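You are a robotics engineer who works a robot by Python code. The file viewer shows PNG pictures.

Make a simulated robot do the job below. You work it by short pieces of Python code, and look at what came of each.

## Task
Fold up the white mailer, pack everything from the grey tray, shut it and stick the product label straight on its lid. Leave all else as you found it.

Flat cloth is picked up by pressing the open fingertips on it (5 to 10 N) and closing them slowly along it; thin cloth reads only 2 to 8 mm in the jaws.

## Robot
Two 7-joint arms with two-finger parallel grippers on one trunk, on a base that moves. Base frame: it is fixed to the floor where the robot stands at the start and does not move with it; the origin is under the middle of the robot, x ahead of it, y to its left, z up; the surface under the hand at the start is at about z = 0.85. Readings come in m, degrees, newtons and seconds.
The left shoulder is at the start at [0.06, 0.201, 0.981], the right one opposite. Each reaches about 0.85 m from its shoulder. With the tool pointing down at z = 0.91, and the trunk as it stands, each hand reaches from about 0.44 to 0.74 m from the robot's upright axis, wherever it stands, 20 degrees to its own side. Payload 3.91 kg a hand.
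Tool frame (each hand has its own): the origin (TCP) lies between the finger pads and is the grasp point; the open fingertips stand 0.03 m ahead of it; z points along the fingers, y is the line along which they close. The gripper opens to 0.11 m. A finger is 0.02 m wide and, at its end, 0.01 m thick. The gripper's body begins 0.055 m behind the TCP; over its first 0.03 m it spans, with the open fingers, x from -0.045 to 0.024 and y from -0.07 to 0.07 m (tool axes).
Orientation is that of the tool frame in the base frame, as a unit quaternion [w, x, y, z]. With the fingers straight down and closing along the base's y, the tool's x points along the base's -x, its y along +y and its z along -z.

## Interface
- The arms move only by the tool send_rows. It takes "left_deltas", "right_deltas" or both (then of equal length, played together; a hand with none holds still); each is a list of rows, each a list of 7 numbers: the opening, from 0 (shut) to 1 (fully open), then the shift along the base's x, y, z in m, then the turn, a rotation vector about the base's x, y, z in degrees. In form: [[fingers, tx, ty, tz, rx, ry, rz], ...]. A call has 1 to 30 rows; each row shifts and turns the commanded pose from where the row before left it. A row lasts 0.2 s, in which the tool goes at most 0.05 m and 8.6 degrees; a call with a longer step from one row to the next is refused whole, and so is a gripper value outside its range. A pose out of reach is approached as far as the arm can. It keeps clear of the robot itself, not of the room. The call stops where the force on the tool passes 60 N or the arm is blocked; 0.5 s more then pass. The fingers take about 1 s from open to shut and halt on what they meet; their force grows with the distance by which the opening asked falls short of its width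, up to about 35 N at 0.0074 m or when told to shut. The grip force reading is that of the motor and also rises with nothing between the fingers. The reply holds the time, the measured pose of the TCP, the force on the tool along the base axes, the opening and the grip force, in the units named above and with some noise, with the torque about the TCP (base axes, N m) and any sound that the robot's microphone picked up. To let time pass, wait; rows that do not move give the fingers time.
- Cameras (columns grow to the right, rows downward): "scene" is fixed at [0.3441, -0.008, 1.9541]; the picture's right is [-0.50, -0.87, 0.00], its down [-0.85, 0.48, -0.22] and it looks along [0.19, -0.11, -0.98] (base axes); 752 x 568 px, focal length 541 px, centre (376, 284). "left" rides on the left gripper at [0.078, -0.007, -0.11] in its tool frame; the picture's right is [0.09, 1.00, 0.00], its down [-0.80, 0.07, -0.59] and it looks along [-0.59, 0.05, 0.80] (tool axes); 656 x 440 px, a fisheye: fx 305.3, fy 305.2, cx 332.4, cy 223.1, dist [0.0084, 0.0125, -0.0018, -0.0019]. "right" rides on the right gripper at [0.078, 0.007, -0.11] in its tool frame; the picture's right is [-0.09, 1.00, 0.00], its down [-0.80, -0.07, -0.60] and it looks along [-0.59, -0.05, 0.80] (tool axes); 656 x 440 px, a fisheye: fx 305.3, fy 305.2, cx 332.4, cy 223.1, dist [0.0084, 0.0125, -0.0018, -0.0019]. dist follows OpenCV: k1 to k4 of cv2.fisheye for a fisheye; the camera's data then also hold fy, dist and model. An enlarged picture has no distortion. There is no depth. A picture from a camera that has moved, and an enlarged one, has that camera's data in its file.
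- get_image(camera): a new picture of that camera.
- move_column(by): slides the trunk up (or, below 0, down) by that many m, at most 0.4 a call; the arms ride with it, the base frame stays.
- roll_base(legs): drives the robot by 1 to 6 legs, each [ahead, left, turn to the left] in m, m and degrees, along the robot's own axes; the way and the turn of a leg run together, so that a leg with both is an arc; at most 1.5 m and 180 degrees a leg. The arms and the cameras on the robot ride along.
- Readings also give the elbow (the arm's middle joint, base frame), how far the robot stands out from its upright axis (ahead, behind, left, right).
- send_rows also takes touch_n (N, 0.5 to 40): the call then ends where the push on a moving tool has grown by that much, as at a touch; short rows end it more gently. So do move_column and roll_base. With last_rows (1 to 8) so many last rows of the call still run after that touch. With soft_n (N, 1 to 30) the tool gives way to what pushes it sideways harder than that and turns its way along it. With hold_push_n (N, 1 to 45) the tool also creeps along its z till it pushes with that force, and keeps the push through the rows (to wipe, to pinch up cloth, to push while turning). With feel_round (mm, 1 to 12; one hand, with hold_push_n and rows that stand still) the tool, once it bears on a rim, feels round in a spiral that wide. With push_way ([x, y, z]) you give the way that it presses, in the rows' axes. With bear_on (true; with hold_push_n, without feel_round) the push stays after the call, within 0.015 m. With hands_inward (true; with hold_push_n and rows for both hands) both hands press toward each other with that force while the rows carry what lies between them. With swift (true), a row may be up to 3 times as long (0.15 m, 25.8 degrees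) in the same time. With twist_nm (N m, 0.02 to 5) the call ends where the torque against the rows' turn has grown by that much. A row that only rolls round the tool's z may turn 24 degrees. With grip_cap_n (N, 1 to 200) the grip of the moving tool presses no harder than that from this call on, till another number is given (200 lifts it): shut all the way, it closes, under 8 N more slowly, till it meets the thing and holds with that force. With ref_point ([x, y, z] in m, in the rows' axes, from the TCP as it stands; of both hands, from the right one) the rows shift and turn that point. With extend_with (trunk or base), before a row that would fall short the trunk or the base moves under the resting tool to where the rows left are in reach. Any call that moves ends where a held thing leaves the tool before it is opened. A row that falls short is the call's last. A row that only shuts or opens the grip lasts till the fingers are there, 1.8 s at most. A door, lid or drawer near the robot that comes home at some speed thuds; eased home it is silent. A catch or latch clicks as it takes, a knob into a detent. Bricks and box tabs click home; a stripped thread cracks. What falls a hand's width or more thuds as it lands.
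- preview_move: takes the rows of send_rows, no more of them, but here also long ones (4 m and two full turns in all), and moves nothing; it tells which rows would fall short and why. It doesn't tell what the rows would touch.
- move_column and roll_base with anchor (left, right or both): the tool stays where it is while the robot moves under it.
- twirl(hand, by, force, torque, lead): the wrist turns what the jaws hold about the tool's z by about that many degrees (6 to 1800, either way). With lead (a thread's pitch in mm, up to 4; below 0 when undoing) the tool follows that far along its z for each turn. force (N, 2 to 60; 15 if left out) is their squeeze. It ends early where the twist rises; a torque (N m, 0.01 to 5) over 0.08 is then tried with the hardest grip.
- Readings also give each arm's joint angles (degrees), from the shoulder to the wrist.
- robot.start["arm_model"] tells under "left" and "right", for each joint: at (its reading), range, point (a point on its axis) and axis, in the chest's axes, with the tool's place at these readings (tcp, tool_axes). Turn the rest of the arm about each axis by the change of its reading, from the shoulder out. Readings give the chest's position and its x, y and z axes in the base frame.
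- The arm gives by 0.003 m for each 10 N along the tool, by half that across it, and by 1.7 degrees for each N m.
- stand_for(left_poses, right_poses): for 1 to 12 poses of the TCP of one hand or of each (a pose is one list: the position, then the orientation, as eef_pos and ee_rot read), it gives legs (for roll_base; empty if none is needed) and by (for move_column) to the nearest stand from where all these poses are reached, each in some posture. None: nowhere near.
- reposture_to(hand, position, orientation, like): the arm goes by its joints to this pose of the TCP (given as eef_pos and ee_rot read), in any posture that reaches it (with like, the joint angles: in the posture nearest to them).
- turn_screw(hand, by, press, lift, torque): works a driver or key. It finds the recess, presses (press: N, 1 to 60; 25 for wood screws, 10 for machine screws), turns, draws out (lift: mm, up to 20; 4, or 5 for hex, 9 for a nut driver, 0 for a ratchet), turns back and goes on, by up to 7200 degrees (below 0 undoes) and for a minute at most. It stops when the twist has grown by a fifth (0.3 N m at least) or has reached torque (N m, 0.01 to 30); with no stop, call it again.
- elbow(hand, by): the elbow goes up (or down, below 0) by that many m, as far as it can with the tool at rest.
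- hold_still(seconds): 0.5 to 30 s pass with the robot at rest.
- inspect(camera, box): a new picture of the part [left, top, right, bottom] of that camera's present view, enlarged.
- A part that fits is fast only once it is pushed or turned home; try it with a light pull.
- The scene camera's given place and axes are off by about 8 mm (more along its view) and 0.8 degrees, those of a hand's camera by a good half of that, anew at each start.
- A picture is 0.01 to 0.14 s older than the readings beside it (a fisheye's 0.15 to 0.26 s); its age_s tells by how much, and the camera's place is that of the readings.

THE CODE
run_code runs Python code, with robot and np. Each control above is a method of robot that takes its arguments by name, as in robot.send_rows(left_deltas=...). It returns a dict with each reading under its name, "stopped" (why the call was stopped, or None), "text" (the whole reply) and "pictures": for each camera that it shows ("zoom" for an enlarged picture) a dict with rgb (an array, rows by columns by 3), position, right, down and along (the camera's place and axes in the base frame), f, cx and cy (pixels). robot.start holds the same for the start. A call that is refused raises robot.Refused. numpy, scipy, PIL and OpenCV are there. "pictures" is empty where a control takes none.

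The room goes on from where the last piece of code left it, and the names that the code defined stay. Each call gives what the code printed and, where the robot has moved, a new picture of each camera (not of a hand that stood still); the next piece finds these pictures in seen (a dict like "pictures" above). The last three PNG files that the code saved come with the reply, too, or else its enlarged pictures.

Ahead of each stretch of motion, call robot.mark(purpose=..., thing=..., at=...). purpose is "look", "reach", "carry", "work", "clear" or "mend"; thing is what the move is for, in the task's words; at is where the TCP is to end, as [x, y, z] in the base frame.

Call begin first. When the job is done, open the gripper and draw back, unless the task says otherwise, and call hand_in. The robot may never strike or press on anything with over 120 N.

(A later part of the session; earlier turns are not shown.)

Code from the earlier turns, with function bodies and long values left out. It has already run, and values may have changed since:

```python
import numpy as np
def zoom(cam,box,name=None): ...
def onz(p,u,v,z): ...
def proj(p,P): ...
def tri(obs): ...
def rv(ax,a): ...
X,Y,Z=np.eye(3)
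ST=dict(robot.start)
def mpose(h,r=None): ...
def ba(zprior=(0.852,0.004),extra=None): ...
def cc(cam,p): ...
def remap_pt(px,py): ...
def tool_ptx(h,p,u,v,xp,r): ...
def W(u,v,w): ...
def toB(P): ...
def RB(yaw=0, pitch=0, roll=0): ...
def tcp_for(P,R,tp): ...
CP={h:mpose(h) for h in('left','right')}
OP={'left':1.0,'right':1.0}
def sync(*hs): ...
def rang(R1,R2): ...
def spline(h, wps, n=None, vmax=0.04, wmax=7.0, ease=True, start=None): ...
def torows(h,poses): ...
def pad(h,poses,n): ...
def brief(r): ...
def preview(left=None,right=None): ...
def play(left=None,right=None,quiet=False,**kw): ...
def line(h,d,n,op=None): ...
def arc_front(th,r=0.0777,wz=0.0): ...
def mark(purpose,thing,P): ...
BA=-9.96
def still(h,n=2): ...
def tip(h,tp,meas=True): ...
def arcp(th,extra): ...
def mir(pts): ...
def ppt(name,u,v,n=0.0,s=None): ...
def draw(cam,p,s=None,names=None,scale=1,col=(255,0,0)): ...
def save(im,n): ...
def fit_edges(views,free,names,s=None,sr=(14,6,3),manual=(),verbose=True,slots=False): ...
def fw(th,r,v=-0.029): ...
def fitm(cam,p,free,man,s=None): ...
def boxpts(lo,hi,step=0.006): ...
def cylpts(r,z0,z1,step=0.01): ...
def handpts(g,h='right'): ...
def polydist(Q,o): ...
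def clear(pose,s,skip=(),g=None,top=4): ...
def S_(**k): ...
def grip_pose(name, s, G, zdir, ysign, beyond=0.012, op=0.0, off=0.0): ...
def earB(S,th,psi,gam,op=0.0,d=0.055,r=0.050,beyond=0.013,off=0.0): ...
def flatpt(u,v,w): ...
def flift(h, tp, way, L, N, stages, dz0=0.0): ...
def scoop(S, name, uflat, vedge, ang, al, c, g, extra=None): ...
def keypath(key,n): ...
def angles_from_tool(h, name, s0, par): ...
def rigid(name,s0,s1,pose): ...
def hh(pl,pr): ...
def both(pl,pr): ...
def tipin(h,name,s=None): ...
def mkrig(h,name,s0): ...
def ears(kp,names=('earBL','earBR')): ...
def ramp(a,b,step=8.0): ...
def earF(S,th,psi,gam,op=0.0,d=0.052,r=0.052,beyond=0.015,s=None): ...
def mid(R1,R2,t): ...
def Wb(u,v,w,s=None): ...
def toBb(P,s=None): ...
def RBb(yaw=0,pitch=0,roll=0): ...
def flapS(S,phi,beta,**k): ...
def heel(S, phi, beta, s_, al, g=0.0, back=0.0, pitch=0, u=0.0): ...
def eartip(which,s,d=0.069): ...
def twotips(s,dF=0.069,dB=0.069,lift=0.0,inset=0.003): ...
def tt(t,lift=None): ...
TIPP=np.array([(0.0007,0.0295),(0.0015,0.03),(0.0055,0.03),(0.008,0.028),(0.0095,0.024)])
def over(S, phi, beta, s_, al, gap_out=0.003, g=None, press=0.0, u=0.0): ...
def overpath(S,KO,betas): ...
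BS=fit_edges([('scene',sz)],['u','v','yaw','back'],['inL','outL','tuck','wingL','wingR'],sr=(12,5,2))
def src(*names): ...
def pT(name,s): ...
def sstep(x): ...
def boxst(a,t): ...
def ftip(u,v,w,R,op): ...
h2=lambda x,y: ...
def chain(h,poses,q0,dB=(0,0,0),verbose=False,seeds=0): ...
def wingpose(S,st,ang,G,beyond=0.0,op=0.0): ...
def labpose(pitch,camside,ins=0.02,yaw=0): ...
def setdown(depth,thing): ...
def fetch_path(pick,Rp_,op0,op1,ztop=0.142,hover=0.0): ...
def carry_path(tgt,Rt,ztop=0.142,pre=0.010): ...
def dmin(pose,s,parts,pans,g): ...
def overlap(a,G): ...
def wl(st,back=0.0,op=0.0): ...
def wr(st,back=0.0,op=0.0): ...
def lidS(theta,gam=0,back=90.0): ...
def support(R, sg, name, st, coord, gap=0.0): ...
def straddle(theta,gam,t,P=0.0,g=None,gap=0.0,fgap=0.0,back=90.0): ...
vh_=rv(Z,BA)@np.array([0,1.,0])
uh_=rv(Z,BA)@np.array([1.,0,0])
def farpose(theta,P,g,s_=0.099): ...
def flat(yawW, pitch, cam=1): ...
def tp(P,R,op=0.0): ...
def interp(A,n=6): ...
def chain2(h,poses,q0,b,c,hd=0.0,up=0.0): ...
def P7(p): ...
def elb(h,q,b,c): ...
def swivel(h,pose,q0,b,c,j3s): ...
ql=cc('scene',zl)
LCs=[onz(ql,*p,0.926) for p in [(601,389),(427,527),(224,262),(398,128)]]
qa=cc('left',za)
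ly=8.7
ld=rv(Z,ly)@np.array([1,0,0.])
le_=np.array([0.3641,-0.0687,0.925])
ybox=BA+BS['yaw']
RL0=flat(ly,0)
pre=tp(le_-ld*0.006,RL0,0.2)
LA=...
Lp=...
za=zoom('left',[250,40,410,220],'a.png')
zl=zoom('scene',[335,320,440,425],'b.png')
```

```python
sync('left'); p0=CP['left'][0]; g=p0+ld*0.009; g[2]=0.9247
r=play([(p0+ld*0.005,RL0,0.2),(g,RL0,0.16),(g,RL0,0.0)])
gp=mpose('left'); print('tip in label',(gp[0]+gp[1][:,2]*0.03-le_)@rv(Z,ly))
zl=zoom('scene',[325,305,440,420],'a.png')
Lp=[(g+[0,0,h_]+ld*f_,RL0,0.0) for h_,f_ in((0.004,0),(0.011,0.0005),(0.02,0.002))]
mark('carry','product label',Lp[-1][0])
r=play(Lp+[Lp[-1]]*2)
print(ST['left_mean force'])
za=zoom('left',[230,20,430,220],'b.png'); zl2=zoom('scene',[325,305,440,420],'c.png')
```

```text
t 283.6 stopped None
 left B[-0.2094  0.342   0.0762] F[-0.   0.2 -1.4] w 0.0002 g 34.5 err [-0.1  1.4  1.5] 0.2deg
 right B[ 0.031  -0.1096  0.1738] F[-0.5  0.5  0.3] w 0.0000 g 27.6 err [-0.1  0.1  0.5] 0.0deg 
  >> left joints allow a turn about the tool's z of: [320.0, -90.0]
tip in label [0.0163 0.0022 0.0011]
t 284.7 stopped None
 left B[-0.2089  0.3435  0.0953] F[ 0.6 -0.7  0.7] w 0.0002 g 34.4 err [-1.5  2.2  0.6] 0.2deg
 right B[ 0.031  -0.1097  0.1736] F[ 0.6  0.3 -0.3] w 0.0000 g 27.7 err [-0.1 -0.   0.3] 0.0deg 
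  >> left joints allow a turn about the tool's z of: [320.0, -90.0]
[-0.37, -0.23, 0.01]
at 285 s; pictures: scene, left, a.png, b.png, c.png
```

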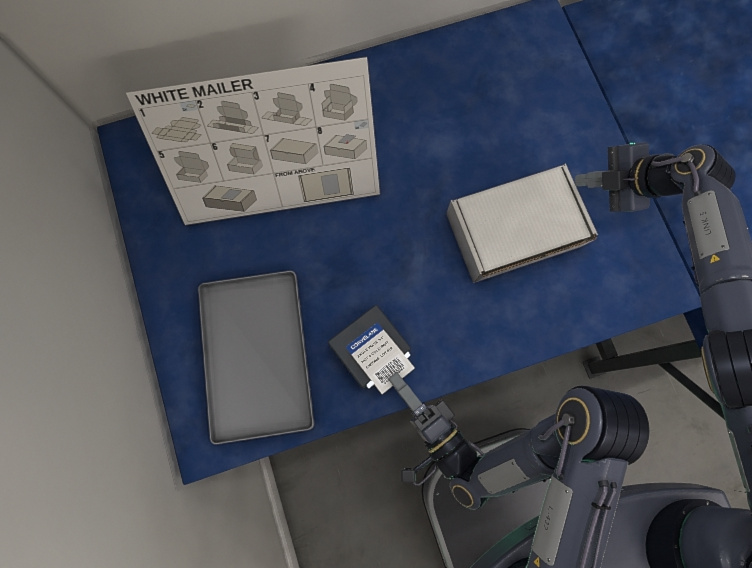

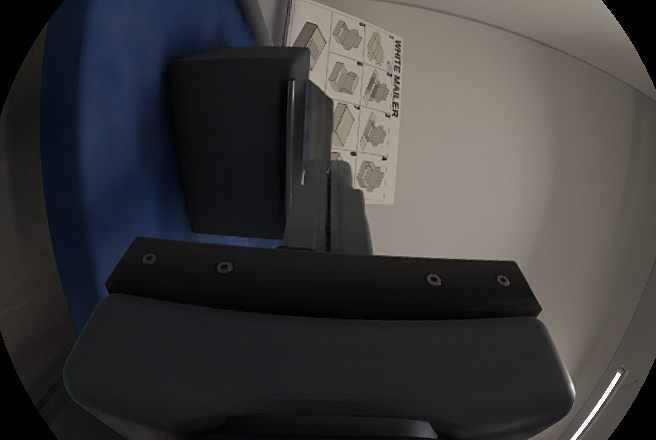

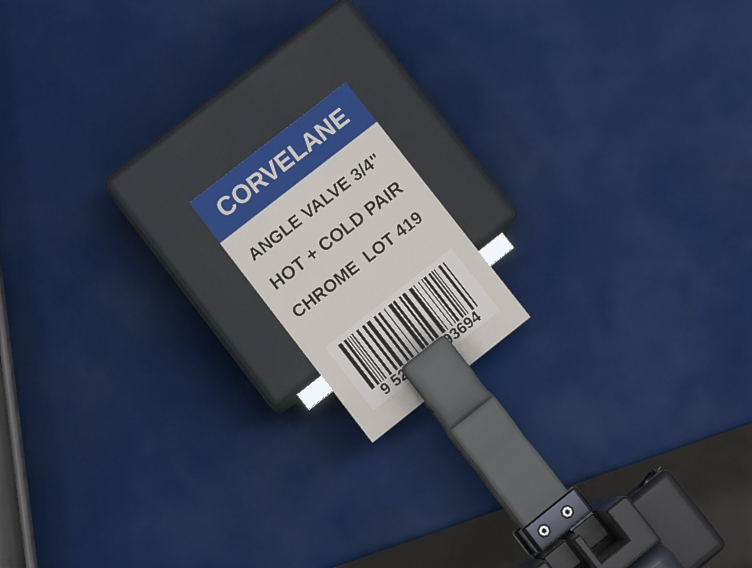

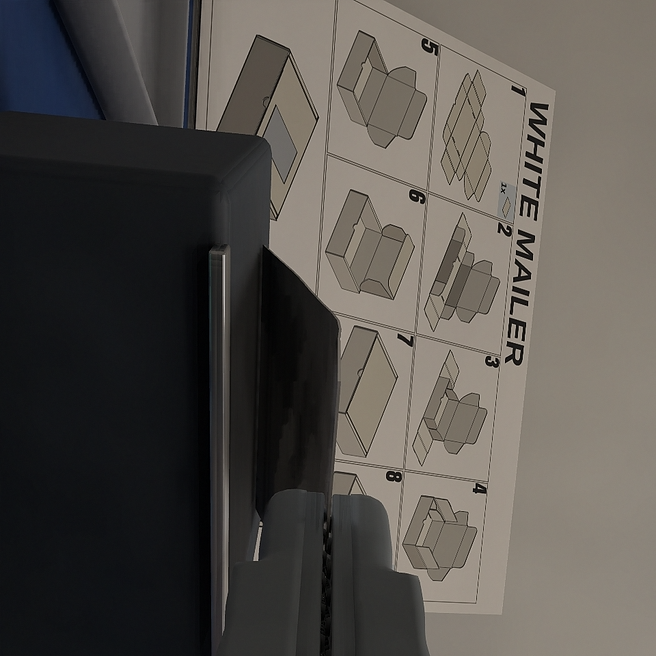

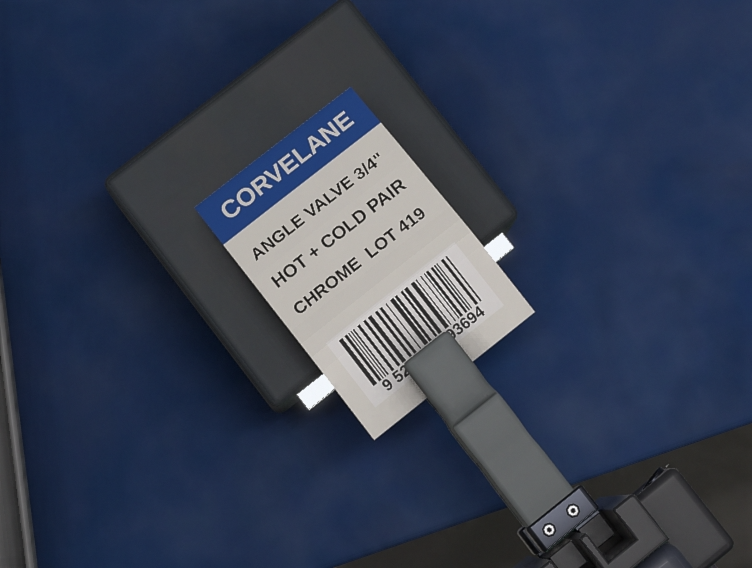

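```python
p0=CP['left'][0]
Lp=[(p0+[0,0,h_]+ld*f_,RL0,0.0) for h_,f_ in((0.008,0.001),(0.022,0.004),(0.04,0.008),(0.055,0.011),(0.062,0.012))]
mark('carry','product label',Lp[-1][0])
r=play(Lp+[Lp[-1]]*2)
za=zoom('left',[190,10,410,230],'b.png'); zl2=zoom('scene',[325,300,445,420],'c.png')
```

```text
t 286.2 stopped None
 left B[-0.1955  0.3462  0.1587] F[ 0.  -0.1  0.2] w 0.0003 g 34.8 err [0.5 1.1 2. ] 0.2deg
 right B[ 0.031  -0.1096  0.1738] F[-0.6 -0.3 -0.3] w 0.0000 g 26.6 err [-0.1  0.1  0.5] 0.0deg 
  >> left joints allow a turn about the tool's z of: [60.0, -90.0]
at 286 s; pictures: scene, left, b.png, c.png
```

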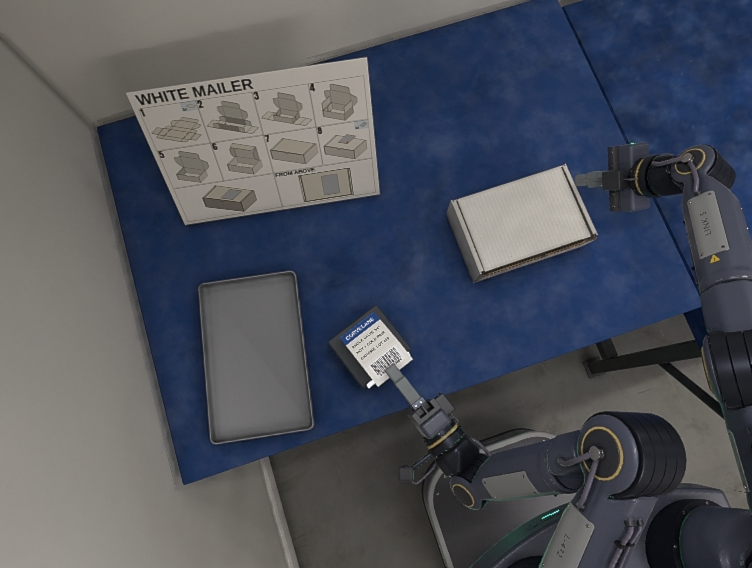

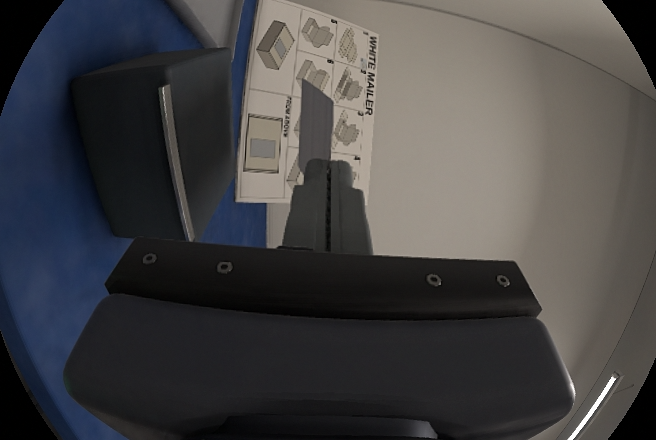

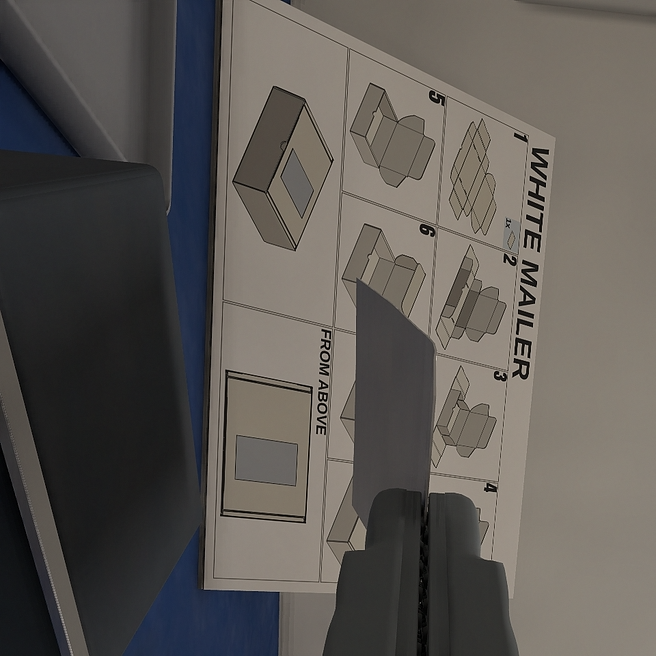

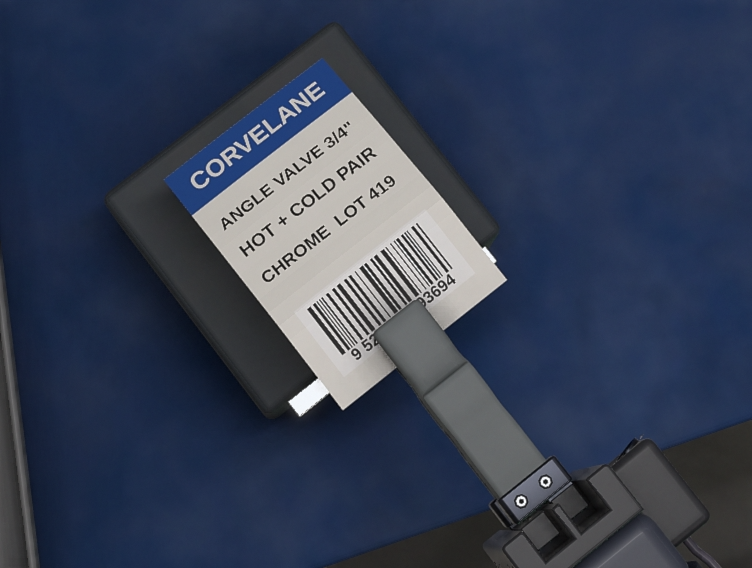

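```python
qs=cc('scene',zl2); qa=cc('left',za); p,R=mpose('left'); T=p+R[:,2]*0.03
Fl,e1=tri([(qs,163,181),(qa,358,278)]); print(Fl,e1)
zt=T[2]; Nr=onz(qs,508,280,zt); Nl=onz(qs,342,410,zt); Fr=onz(qs,323,58,Fl[2])
Rh=np.stack([R[:,2],R[:,0],R[:,1]*np.sign(R[2,1])],1)
for n_,P in dict(Nr=Nr,Nl=Nl,Fr=Fr,Fl=Fl).items(): print(n_,np.round((P-T)@Rh,4))
print('near edge yaw',np.degrees(np.arctan2(-((Nl-Nr)@Rh)[0],((Nl-Nr)@Rh)[1])),'far edge',np.degrees(np.arctan2(-((Fl-Fr)@Rh)[0],((Fl-Fr)@Rh)[1])),'tool yaw',np.degrees(np.arctan2(R[1,2],R[0,2])),'pitch',np.degrees(np.arcsin(R[2,2])),'roll',np.degrees(np.arcsin(R[2,0])))
sz=zoom('scene',[435,140,645,298],'a.png'); q=cc('scene',sz)
s=fit_edges([('scene',sz)],['u','v','yaw','front'],['base','outL','stripL','stripR','outR','lid','back','front'],s=BS,sr=(6,3))
save(draw('scene',sz,s,names=['base','front','lid','stripL','stripR']),'c.png')
```

```text
[ 0.4802 -0.0129  0.9852] [0.0005, 0.0005]
Nr [-0.0172 -0.041   0.    ]
Nl [-0.0169  0.0358 -0.0001]
Fr [ 0.0928 -0.0404 -0.0231]
Fl [ 0.0925  0.0359 -0.0232]
near edge yaw -0.1706758305440187 far edge 0.2856377054501329 tool yaw 8.656942120959227 pitch -0.16701361287094535 roll 0.0700803646318881
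fit n 501 med 0.67 {'u': 0.0256, 'v': -0.0026, 'yaw': -0.352, 'front': 86.7615}
at 286 s; pictures: a.png, c.png
```

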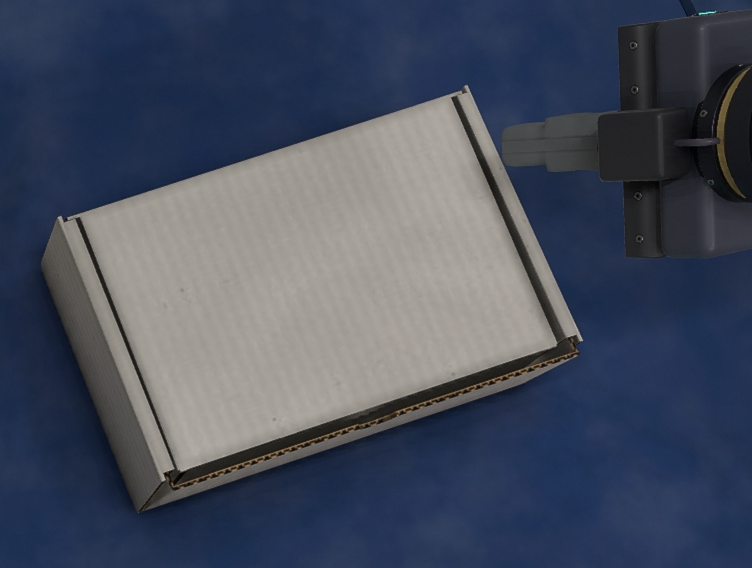

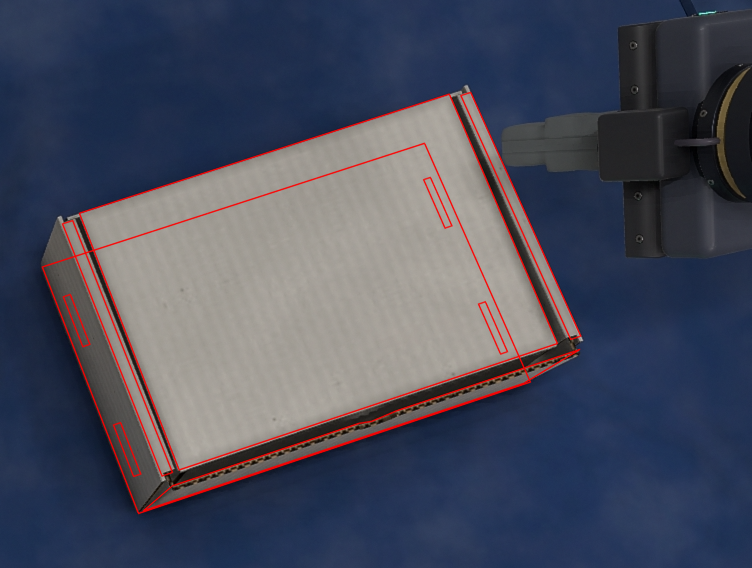

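```python
BS.update(u=0.026,v=-0.0028,yaw=-0.3); ybox=BA+BS['yaw']; sync()
VL=-0.020; vt=VL+0.0024
hov=tp(Wb(-0.033,vt,0.119),flat(ybox,4))
Lc=spline('left',[tp(W(-0.12,0.25,0.162),flat(ybox+13,1)),tp(Wb(-0.06,0.08,0.15),flat(ybox+3,3)),tp(Wb(-0.036,vt+0.008,0.133),flat(ybox,4)),hov],vmax=0.04)
put=tp(Wb(-0.036,vt,0.0965),flat(ybox,4))
def RW(az,tilt): return rv(Z,BS['yaw']+az)@RB(90,tilt)
def heelpose(u,v,w,R):
    e=R[:,1]*np.sign(R[:,1]@uh_); Q=np.array([-e*y+R[:,2]*z for y,z in TIPP]); c=Q[Q[:,2].argmin()]; return (Wb(u,v,w)-c,R,0.0)
for az,tl in ((35,35),(25,32),(15,30)):
    Rw=RW(az,tl); pin=heelpose(0.042,VL,0.081,Rw)
    Rh_=spline('right',[heelpose(0.042,VL-0.012,0.115,Rw),pin])
    print(az,tl,'hh',hh(put,pin),clear(pin,BS,skip=('lid',),top=2))
    k=len(Lc)//2+2
    preview(Lc[1::2]+[hov,put],[(CP['right'][0],CP['right'][1],0.0)]*k+Rh_)
    preview(None,Rh_[-3:]+[heelpose(u,v,0.081,Rw) for u,v in((-0.05,VL),(-0.05,VL+0.027),(0.052,VL+0.027),(0.052,VL-0.027),(-0.05,VL-0.027))])
print([clear(p,BS,top=1) for p in Lc+[put]], [hh(p,(*CP['right'],0)) for p in Lc[-4:]])
Q,E=chain2('left',Lc+[put],ST['left_joint angles'],0,0); print(np.round(Q[-1]),elb('left',Q[-1],0,0),ST['left_joint angles'],toB(ST['left_elbow']))
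```

```text
35 35 hh 26 fm-back 23 fp-back 28
preview 17 every row is in reach
preview 8 every row is in reach
25 32 hh 16 fm-back 23 fp-back 29
preview 16 every row is in reach
preview 8 every row is in reach
15 30 hh 18 fm-back 24 fp-back 30
preview 15 every row is in reach
preview 8 every row is in reach
['fm-disp 69', 'fm-disp 70', 'fm-disp 71', 'body-disp 75', 'body-disp 87', 'fm-outL 89', 'fm-outL 69', 'fm-outL 60', 'fm-front 56', 'fm-front 53', 'body-front 45', 'body-front 38', 'fm-front 27', 'fm-front 5'] [116, 88, 74, 71]
[ -53.   92.  -31.   72. -121.   52.   74.] [-0.4177  0.0512  0.3628] [-41.1, 74.9, -45.4, 133.4, -144.1, 84.4, 117.3] [-0.3755  0.1352  0.4375]
at 286 s; pictures: scene
```

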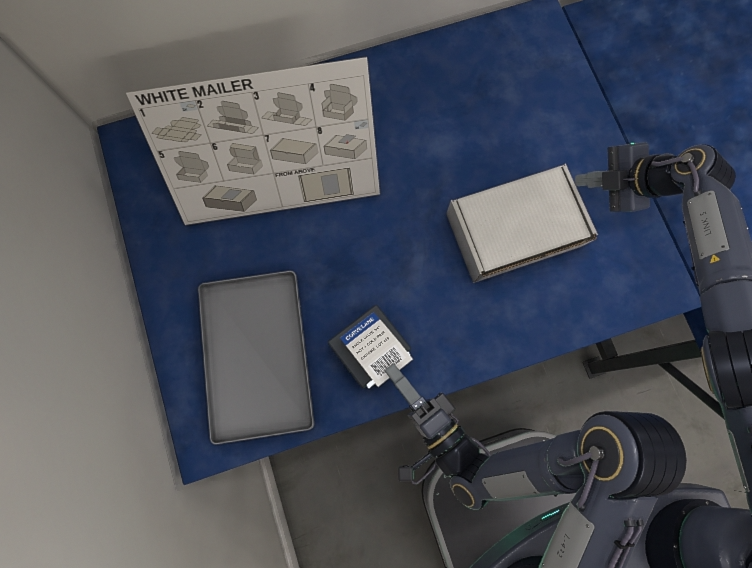

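```python
if preview(Lc):
    mark('carry','product label',put[0])
    r=play(Lc+[Lc[-1]]*2)
    print(ST['left_joint angles'],toB(ST['left_elbow']),toB(ST['right_elbow']))
    sz=zoom('scene',[440,150,620,286],'a.png'); za=zoom('left',[190,10,410,230],'b.png'); zr_=zoom('right',[290,60,590,290],'c.png')
```

```text
preview 13 every row is in reach
t 290.1 stopped None
 left B[-0.0367 -0.0188  0.1174] F[ 0.1  0.1 -0.5] w 0.0001 g 34.5 err [ 0.3  1.2 -3.7] 0.4deg
 right B[ 0.0318 -0.1109  0.173 ] F[-0.1 -0.5  0.4] w 0.0000 g 27.5 err [ 0.7 -1.3 -0.8] 0.0deg 
  >> left joints allow a turn about the tool's z of: [0.0, -130.0]
[-52.9, 88.7, -30.1, 73.8, -122.5, 52.3, 72.7] [-0.4198  0.0583  0.3808] [-0.329  -0.0468  0.4426]
at 290 s; pictures: scene, left, a.png, b.png, c.png
```

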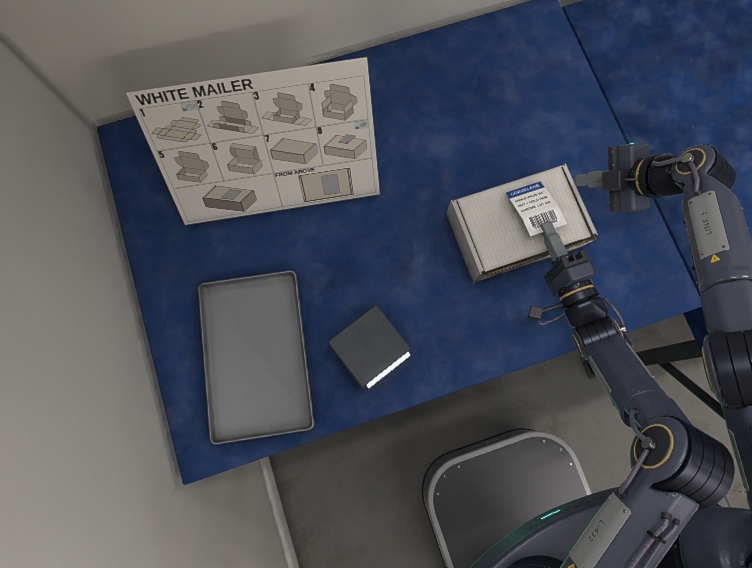

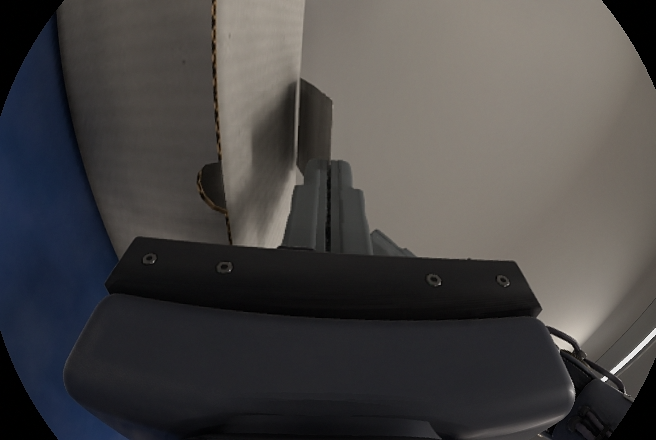

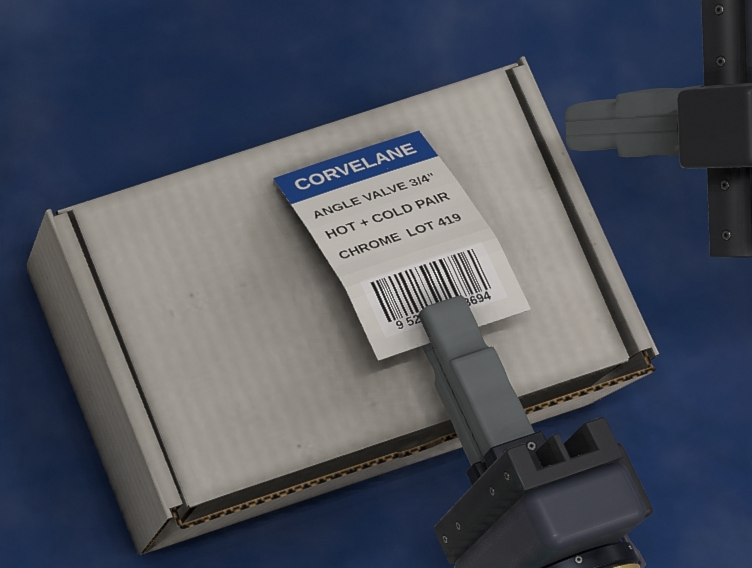

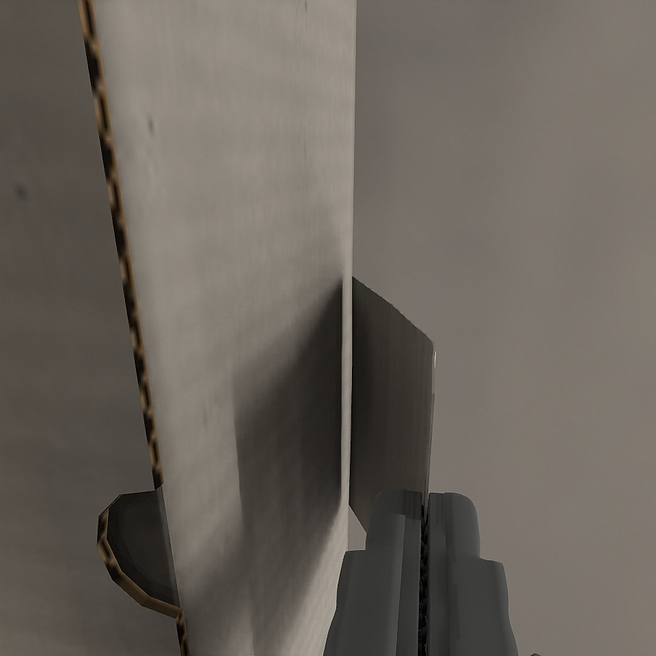

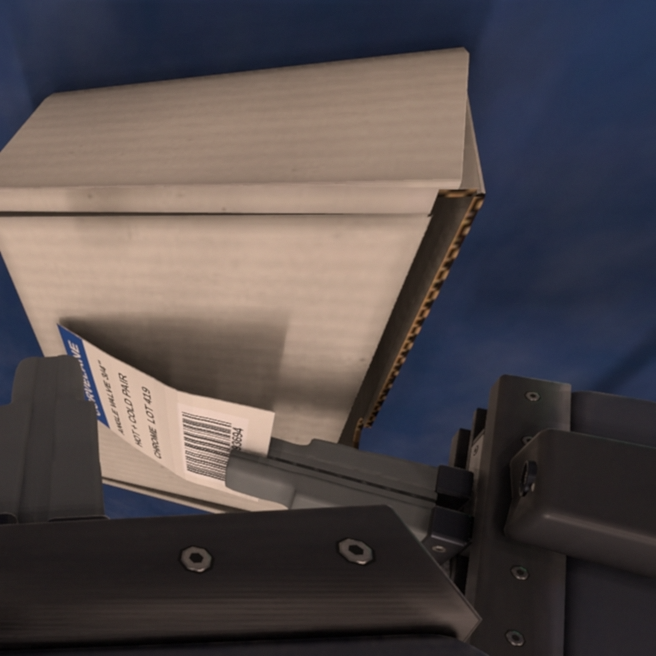

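```python
q=cc('scene',sz); p,R=mpose('left'); T=p+R[:,2]*0.03; print('tips',toBb(T))
C={k:toBb(onz(q,*px,z)) for k,(px,z) in dict(Fl=((274,177),0.934),Fr=((419,131),0.934),Nl=((377,361),T[2]+0.0012),Nr=((530,309),T[2]+0.0012),lidBL=((75,209),0.931),lidBR=((505,69),0.931),lidFL=((189,505),0.927),lidFR=((629,360),0.927)).items()}
for k,v in C.items(): print(k,v)
ang=lambda a,b: np.degrees(np.arctan2(-(C[a]-C[b])[0],(C[a]-C[b])[1]))
print(ang('Fl','Fr'),ang('Nl','Nr'),ang('lidBL','lidBR'),ang('lidFL','lidFR'),'centre line',np.degrees(np.arctan2(*((C['Fl']+C['Fr']-C['Nl']-C['Nr'])[[1,0]]))))
```

```text
tips [-0.0327 -0.0164  0.1155]
Fl [0.0603 0.017  0.084 ]
Fr [ 0.0598 -0.0584  0.084 ]
Nl [-0.0484  0.0184  0.1167]
Nr [-0.0478 -0.0579  0.1167]
lidBL [0.0767 0.1128 0.081 ]
lidBR [ 0.0773 -0.1122  0.081 ]
lidFL [-0.0771  0.1134  0.077 ]
lidFR [-0.0782 -0.1111  0.077 ]
-0.3624149033531141 0.40005003238194875 0.1419044218347556 -0.28161870207929046 centre line -0.49068072355392484
at 290 s; pictures: none, as the robot has not moved
```

```python
sync(); OP['right']=0.0; OP['left']=0.0
Rl=rv(Z,0.3)@CP['left'][1]; T0=toBb(CP['left'][0]+CP['left'][1][:,2]*0.03)
Lp=[tp(Wb(T0[0]+du,T0[1]+0.0002,w),Rl) for du,w in((-0.002,0.1145),(-0.0035,0.1115),(-0.0045,0.106),(-0.005,0.101),(-0.0052,0.0985))]
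Rw=RW(35,35); pin=heelpose(0.040,VL,0.0875,Rw)
Rp=spline('right',[heelpose(0.040,VL-0.012,0.112,Rw),pin],n=8)
print([hh(Lp[min(i,4)],p) for i,p in enumerate(Rp)])
if preview(Lp,Rp):
    mark('carry','product label',Lp[-1][0])
    r=play(Lp,Rp)
    sz=zoom('scene',[440,150,620,286],'a.png'); za=zoom('left',[220,30,400,210],'b.png')
```

```text
[76, 78, 79, 78, 73, 66, 59, 42, 29]
preview 9 every row is in reach
t 292.5 stopped None
 left B[-0.0429 -0.0192  0.1026] F[-0.3  1.3  0.6] w 0.0001 g 34.2 err [-1.  -0.5  2.2] 0.3deg
 right B[ 0.0532 -0.0288  0.1152] F[-0.8  0.5  1. ] w 0.0000 g 27.2 err [-2.3  1.4 -0. ] 0.3deg 
  >> left joints allow a turn about the tool's z of: [0.0, -130.0] | right joints allow a turn about the tool's z of: [0.0, -210.0]
at 292 s; pictures: scene, right, left, a.png, b.png
```

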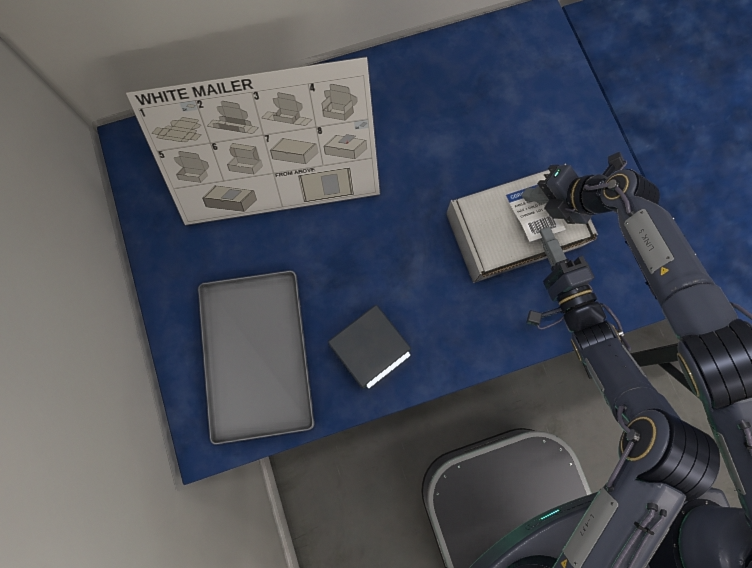

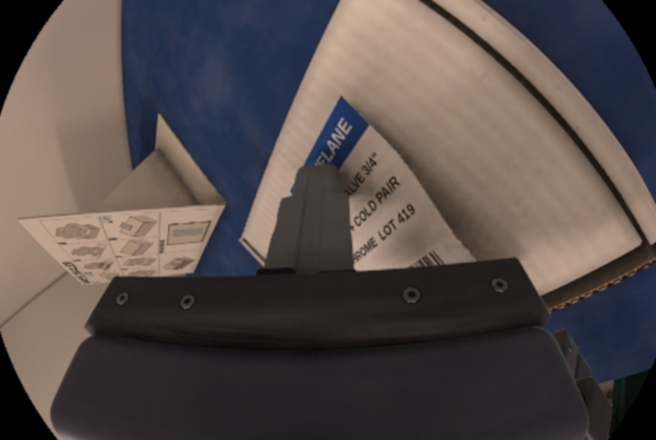

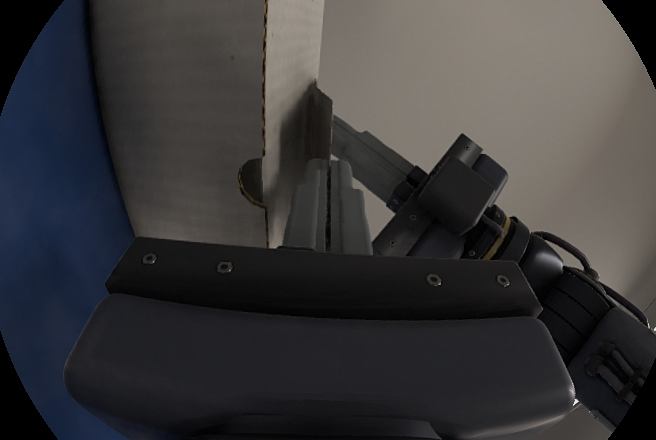

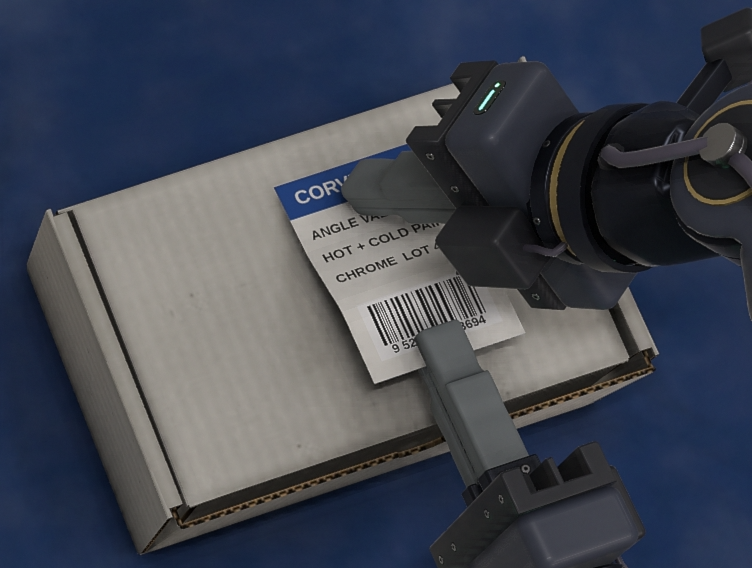

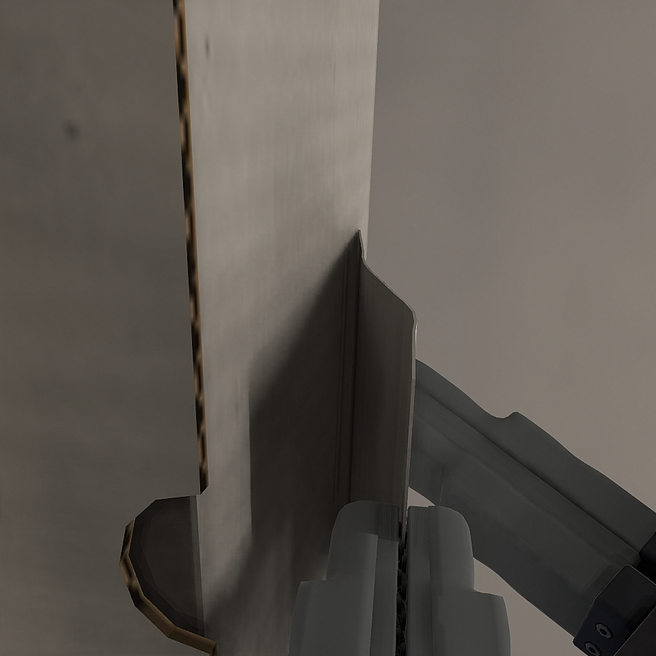

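```python
sync('right')
mark('work','product label',CP['right'][0]-[0,0,0.007])
r=play(None,still('right',6),hold_push_n=7,push_way=[0,0,-1],bear_on=True)
p,R=mpose('right'); e=R[:,1]*np.sign(R[:,1]@uh_); Qh=np.array([-e*y+R[:,2]*z for y,z in TIPP]); print('heel',toBb(p+Qh[Qh[:,2].argmin()]))
za=zoom('left',[220,30,400,210],'b.png'); sz=zoom('scene',[440,150,620,286],'a.png')
```

```text
t 293.8 stopped None
 left B[-0.0424 -0.0189  0.1019] F[ 3.9 -0.  -1.2] w 0.0001 g 33.9 err [-0.5 -0.2  1.5] 0.6deg
 right B[ 0.0526 -0.0293  0.1092] F[-3.6  0.1  7.9] w 0.0000 g 27.1 err [-0.6 -0.4 -6. ] 0.3deg 
  >> right joints allow a turn about the tool's z of: [0.0, -210.0]
heel [ 0.0372 -0.0188  0.0816]
at 294 s; pictures: scene, right, b.png, a.png
```

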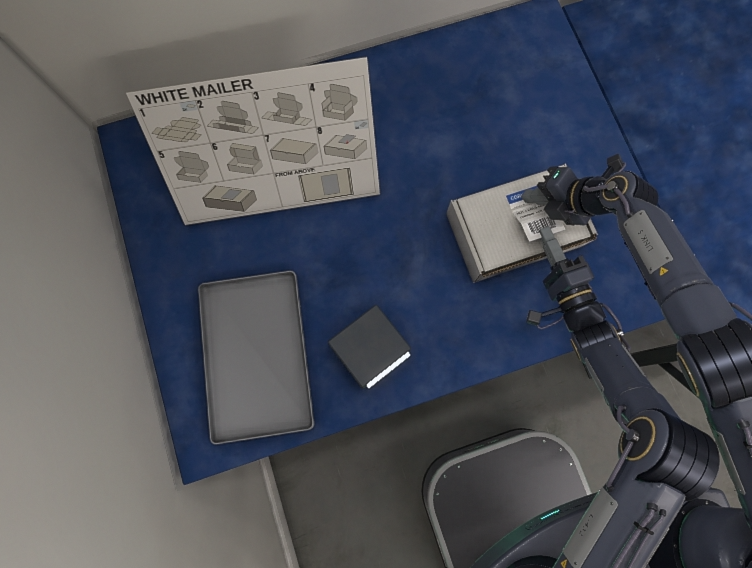

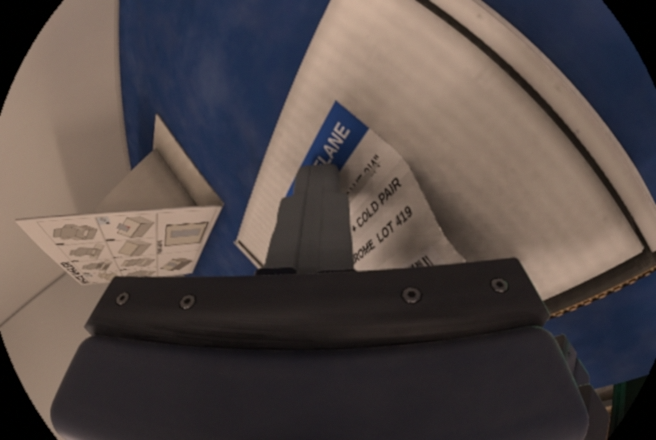

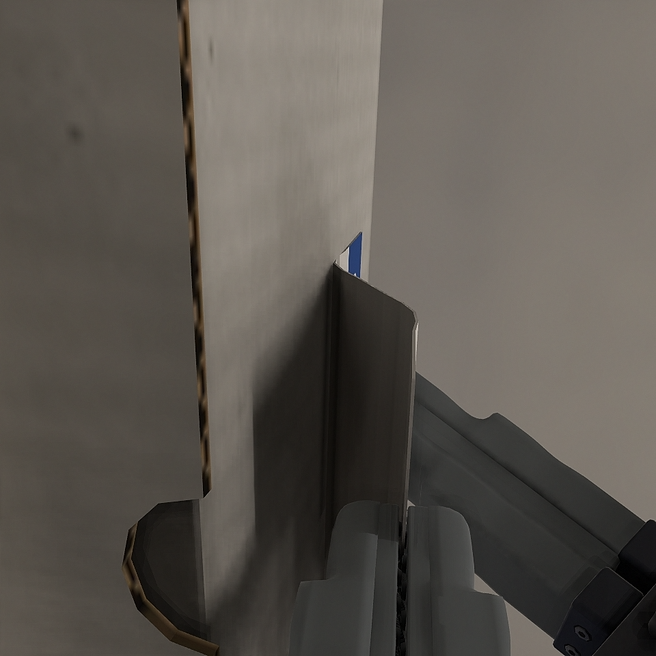

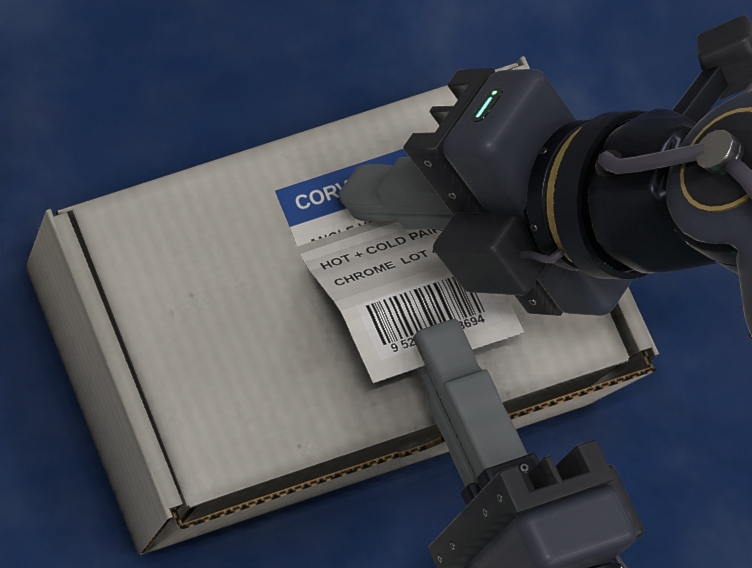

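```python
sync('left'); pl0,Rl=CP['left']; o=0.05
L1=[(pl0+[0,0,0.001],Rl,o)]+[(pl0-uh_*d+[0,0,0.001+h_],Rl,o) for d,h_ in((0.005,0),(0.014,0),(0.026,0.001),(0.045,0.004))]
L2=spline('left',[(pl0-uh_*0.075+vh_*0.02+[0,0,0.02],Rl,o),(pl0-uh_*0.10+vh_*0.12+[0,0,0.04],Rl,0.3)],start=L1[-1])
print([clear(p,BS,top=1) for p in L1+L2],[hh(p,(*mpose('right'),0)) for p in L1+L2])
if preview(L1+L2):
    mark('clear','product label',L2[-1][0])
    r=play(L1+L2)
    print(toB(ST['left_elbow']),ST['left_joint angles'])
    za=zoom('left',[150,40,450,300],'b.png'); sz=zoom('scene',[440,150,620,286],'a.png')
```

```text
['fm-front 6', 'fm-front 5', 'fm-front 5', 'fm-front 5', 'fm-front 12', 'fm-front 21', 'fm-front 40', 'fm-front 53', 'fm-front 62', 'fm-front 65', 'fm-front 64'] [23, 24, 25, 28, 40, 51, 68, 84, 107, 131, 144]
preview 11 every row is in reach
t 297.1 stopped None
 left B[-0.1454  0.1024  0.1424] F[ 0.2 -0.3  1. ] w 0.0328 g 0.1 err [-3.   1.3  0.5] 0.5deg
 right B[ 0.0526 -0.0292  0.1091] F[-1.1  0.   7.3] w 0.0000 g 26.7 err [-0.5 -0.4 -6.1] 0.5deg 
  >> left joints allow a turn about the tool's z of: [80.0, -120.0]
[-0.4307  0.0961  0.4607] [-53.6, 73.4, -26.5, 112.4, -137.4, 71.3, 90.9]
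at 297 s; pictures: scene, left, b.png, a.png
```

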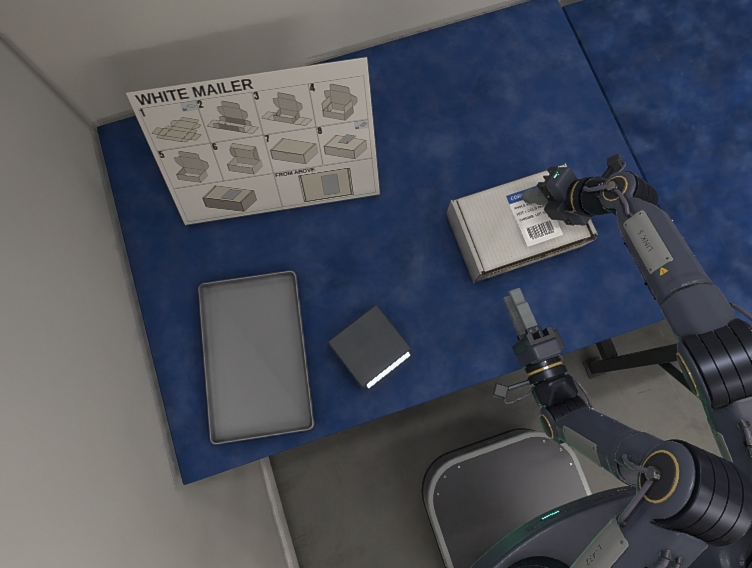

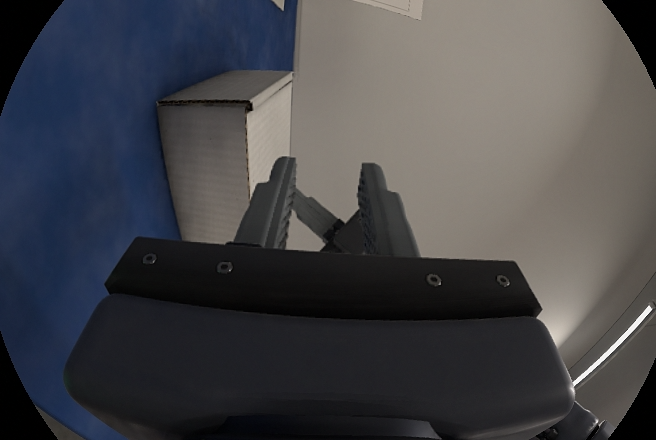

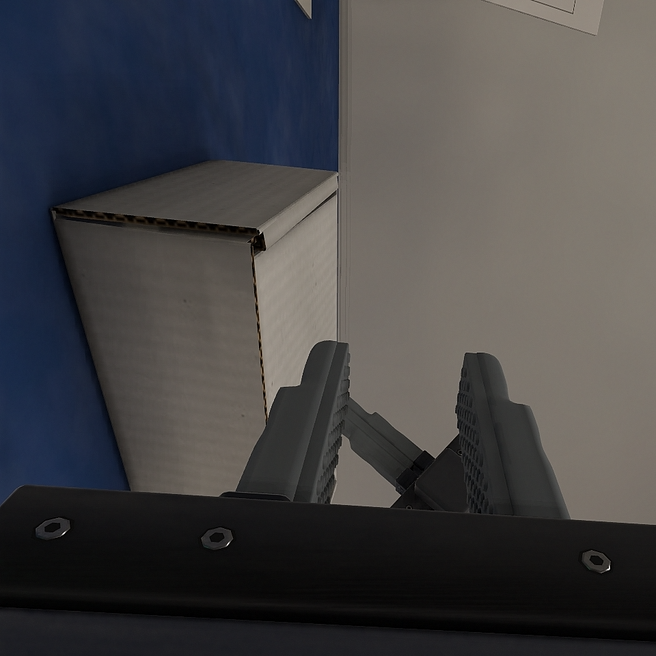

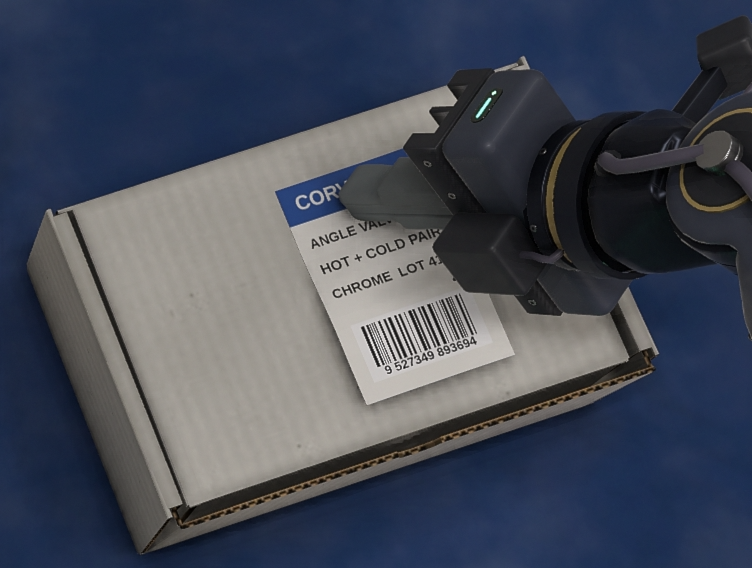

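```python
sync('right'); pr0,Rr=CP['right']; h0=np.array([0.0372,-0.0188])
def wp_(u,v): return (pr0+rv(Z,BA+BS['yaw'])@np.array([u-h0[0],v-h0[1],(u-h0[0])*0.026]),Rr,0.0)
def stroke(a,b,step=0.012):
    a=np.array(a); b=np.array(b); n=int(np.ceil(np.linalg.norm(b-a)/step)); return [wp_(*(a+(b-a)*(i+1)/n)) for i in range(n)]
S1_=stroke(h0,(-0.051,VL))
S2_=stroke((-0.051,VL),(-0.051,VL+0.026))+stroke((-0.051,VL+0.026),(0.046,VL+0.026),0.014)+stroke((0.046,VL+0.026),(0.046,VL-0.026),0.014)+stroke((0.046,VL-0.026),(-0.051,VL-0.026),0.014)
print(len(S1_),len(S2_),min(hh((*mpose('left'),0.3),p) for p in S1_+S2_))
if preview(None,S1_+S2_):
    mark('work','product label',S1_[-1][0])
    r=play(None,S1_+[S1_[-1]],hold_push_n=8,push_way=[0,0,-1],bear_on=True)
    p,R=mpose('right'); print('heel',toBb(p+Qh[Qh[:,2].argmin()]),toB(ST['right_elbow']))
    sz=zoom('scene',[440,150,620,286],'a.png')
```

```text
8 21 76
preview 29 every row is in reach
t 299.2 stopped None
 left B[-0.1453  0.1024  0.1424] F[-1.   0.2 -0.2] w 0.0328 g 0.1 err [-2.9  1.3  0.5] 0.5deg
 right B[-0.0328 -0.0304  0.1097] F[ 4.4 -0.1  9.4] w 0.0000 g 27.4 err [ 2.7 -0.5  2.9] 0.5deg 
  >> right joints allow a turn about the tool's z of: [110.0, -200.0]
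heel [-0.0482 -0.0205  0.0821] [-0.3591 -0.0374  0.4861]
at 299 s; pictures: scene, right, a.png
```

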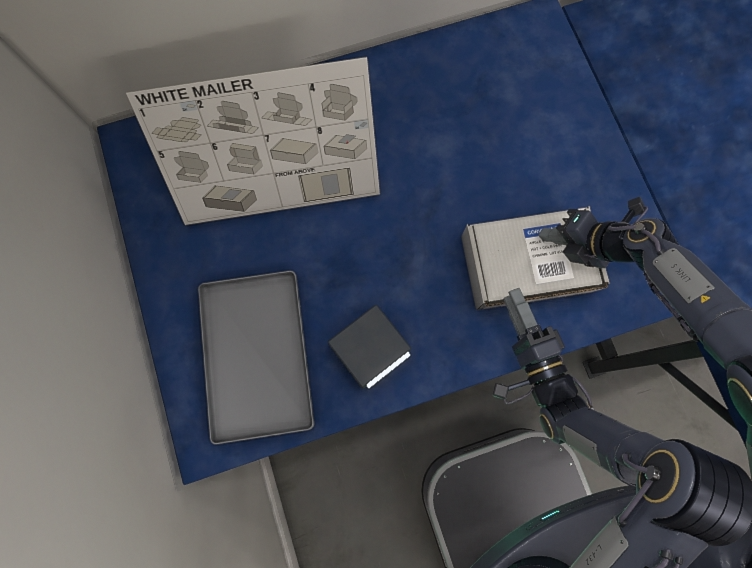

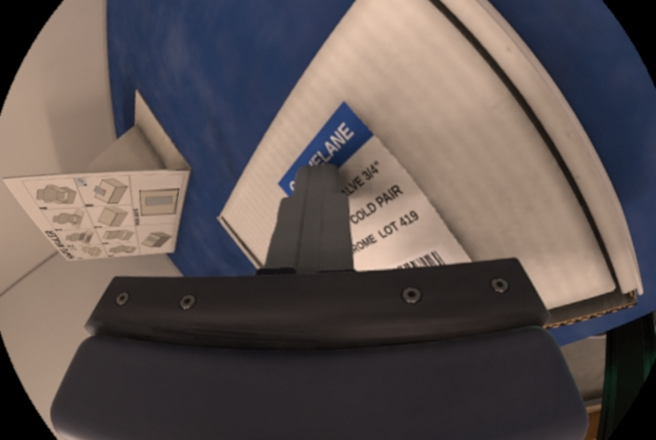

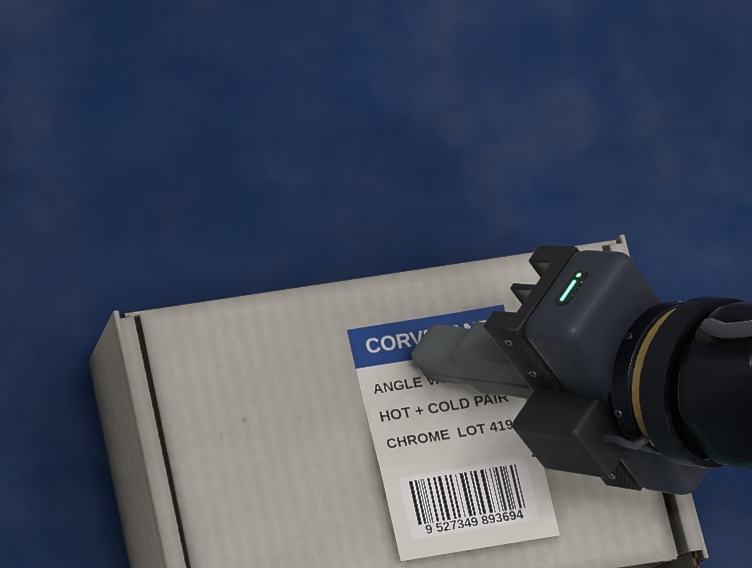

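```python
sz=zoom('scene',[450,185,630,321],'a.png'); q=cc('scene',sz)
s=dict(BS,u=BS['u']-0.082,v=BS['v']+0.003,yaw=-9.5)
s=fit_edges([('scene',sz)],['u','v','yaw'],['base','outL','stripL','stripR','outR','lid','back','front'],s=s,sr=(25,12,6,3))
save(draw('scene',sz,s,names=['base','front','lid','stripL','stripR']),'c.png')
zr_=zoom('right',[260,70,520,280],'b.png')
```

```text
fit n 393 med 0.88 {'u': -0.0527, 'v': 0.0015, 'yaw': -10.1922}
at 299 s; pictures: a.png, c.png, b.png
```

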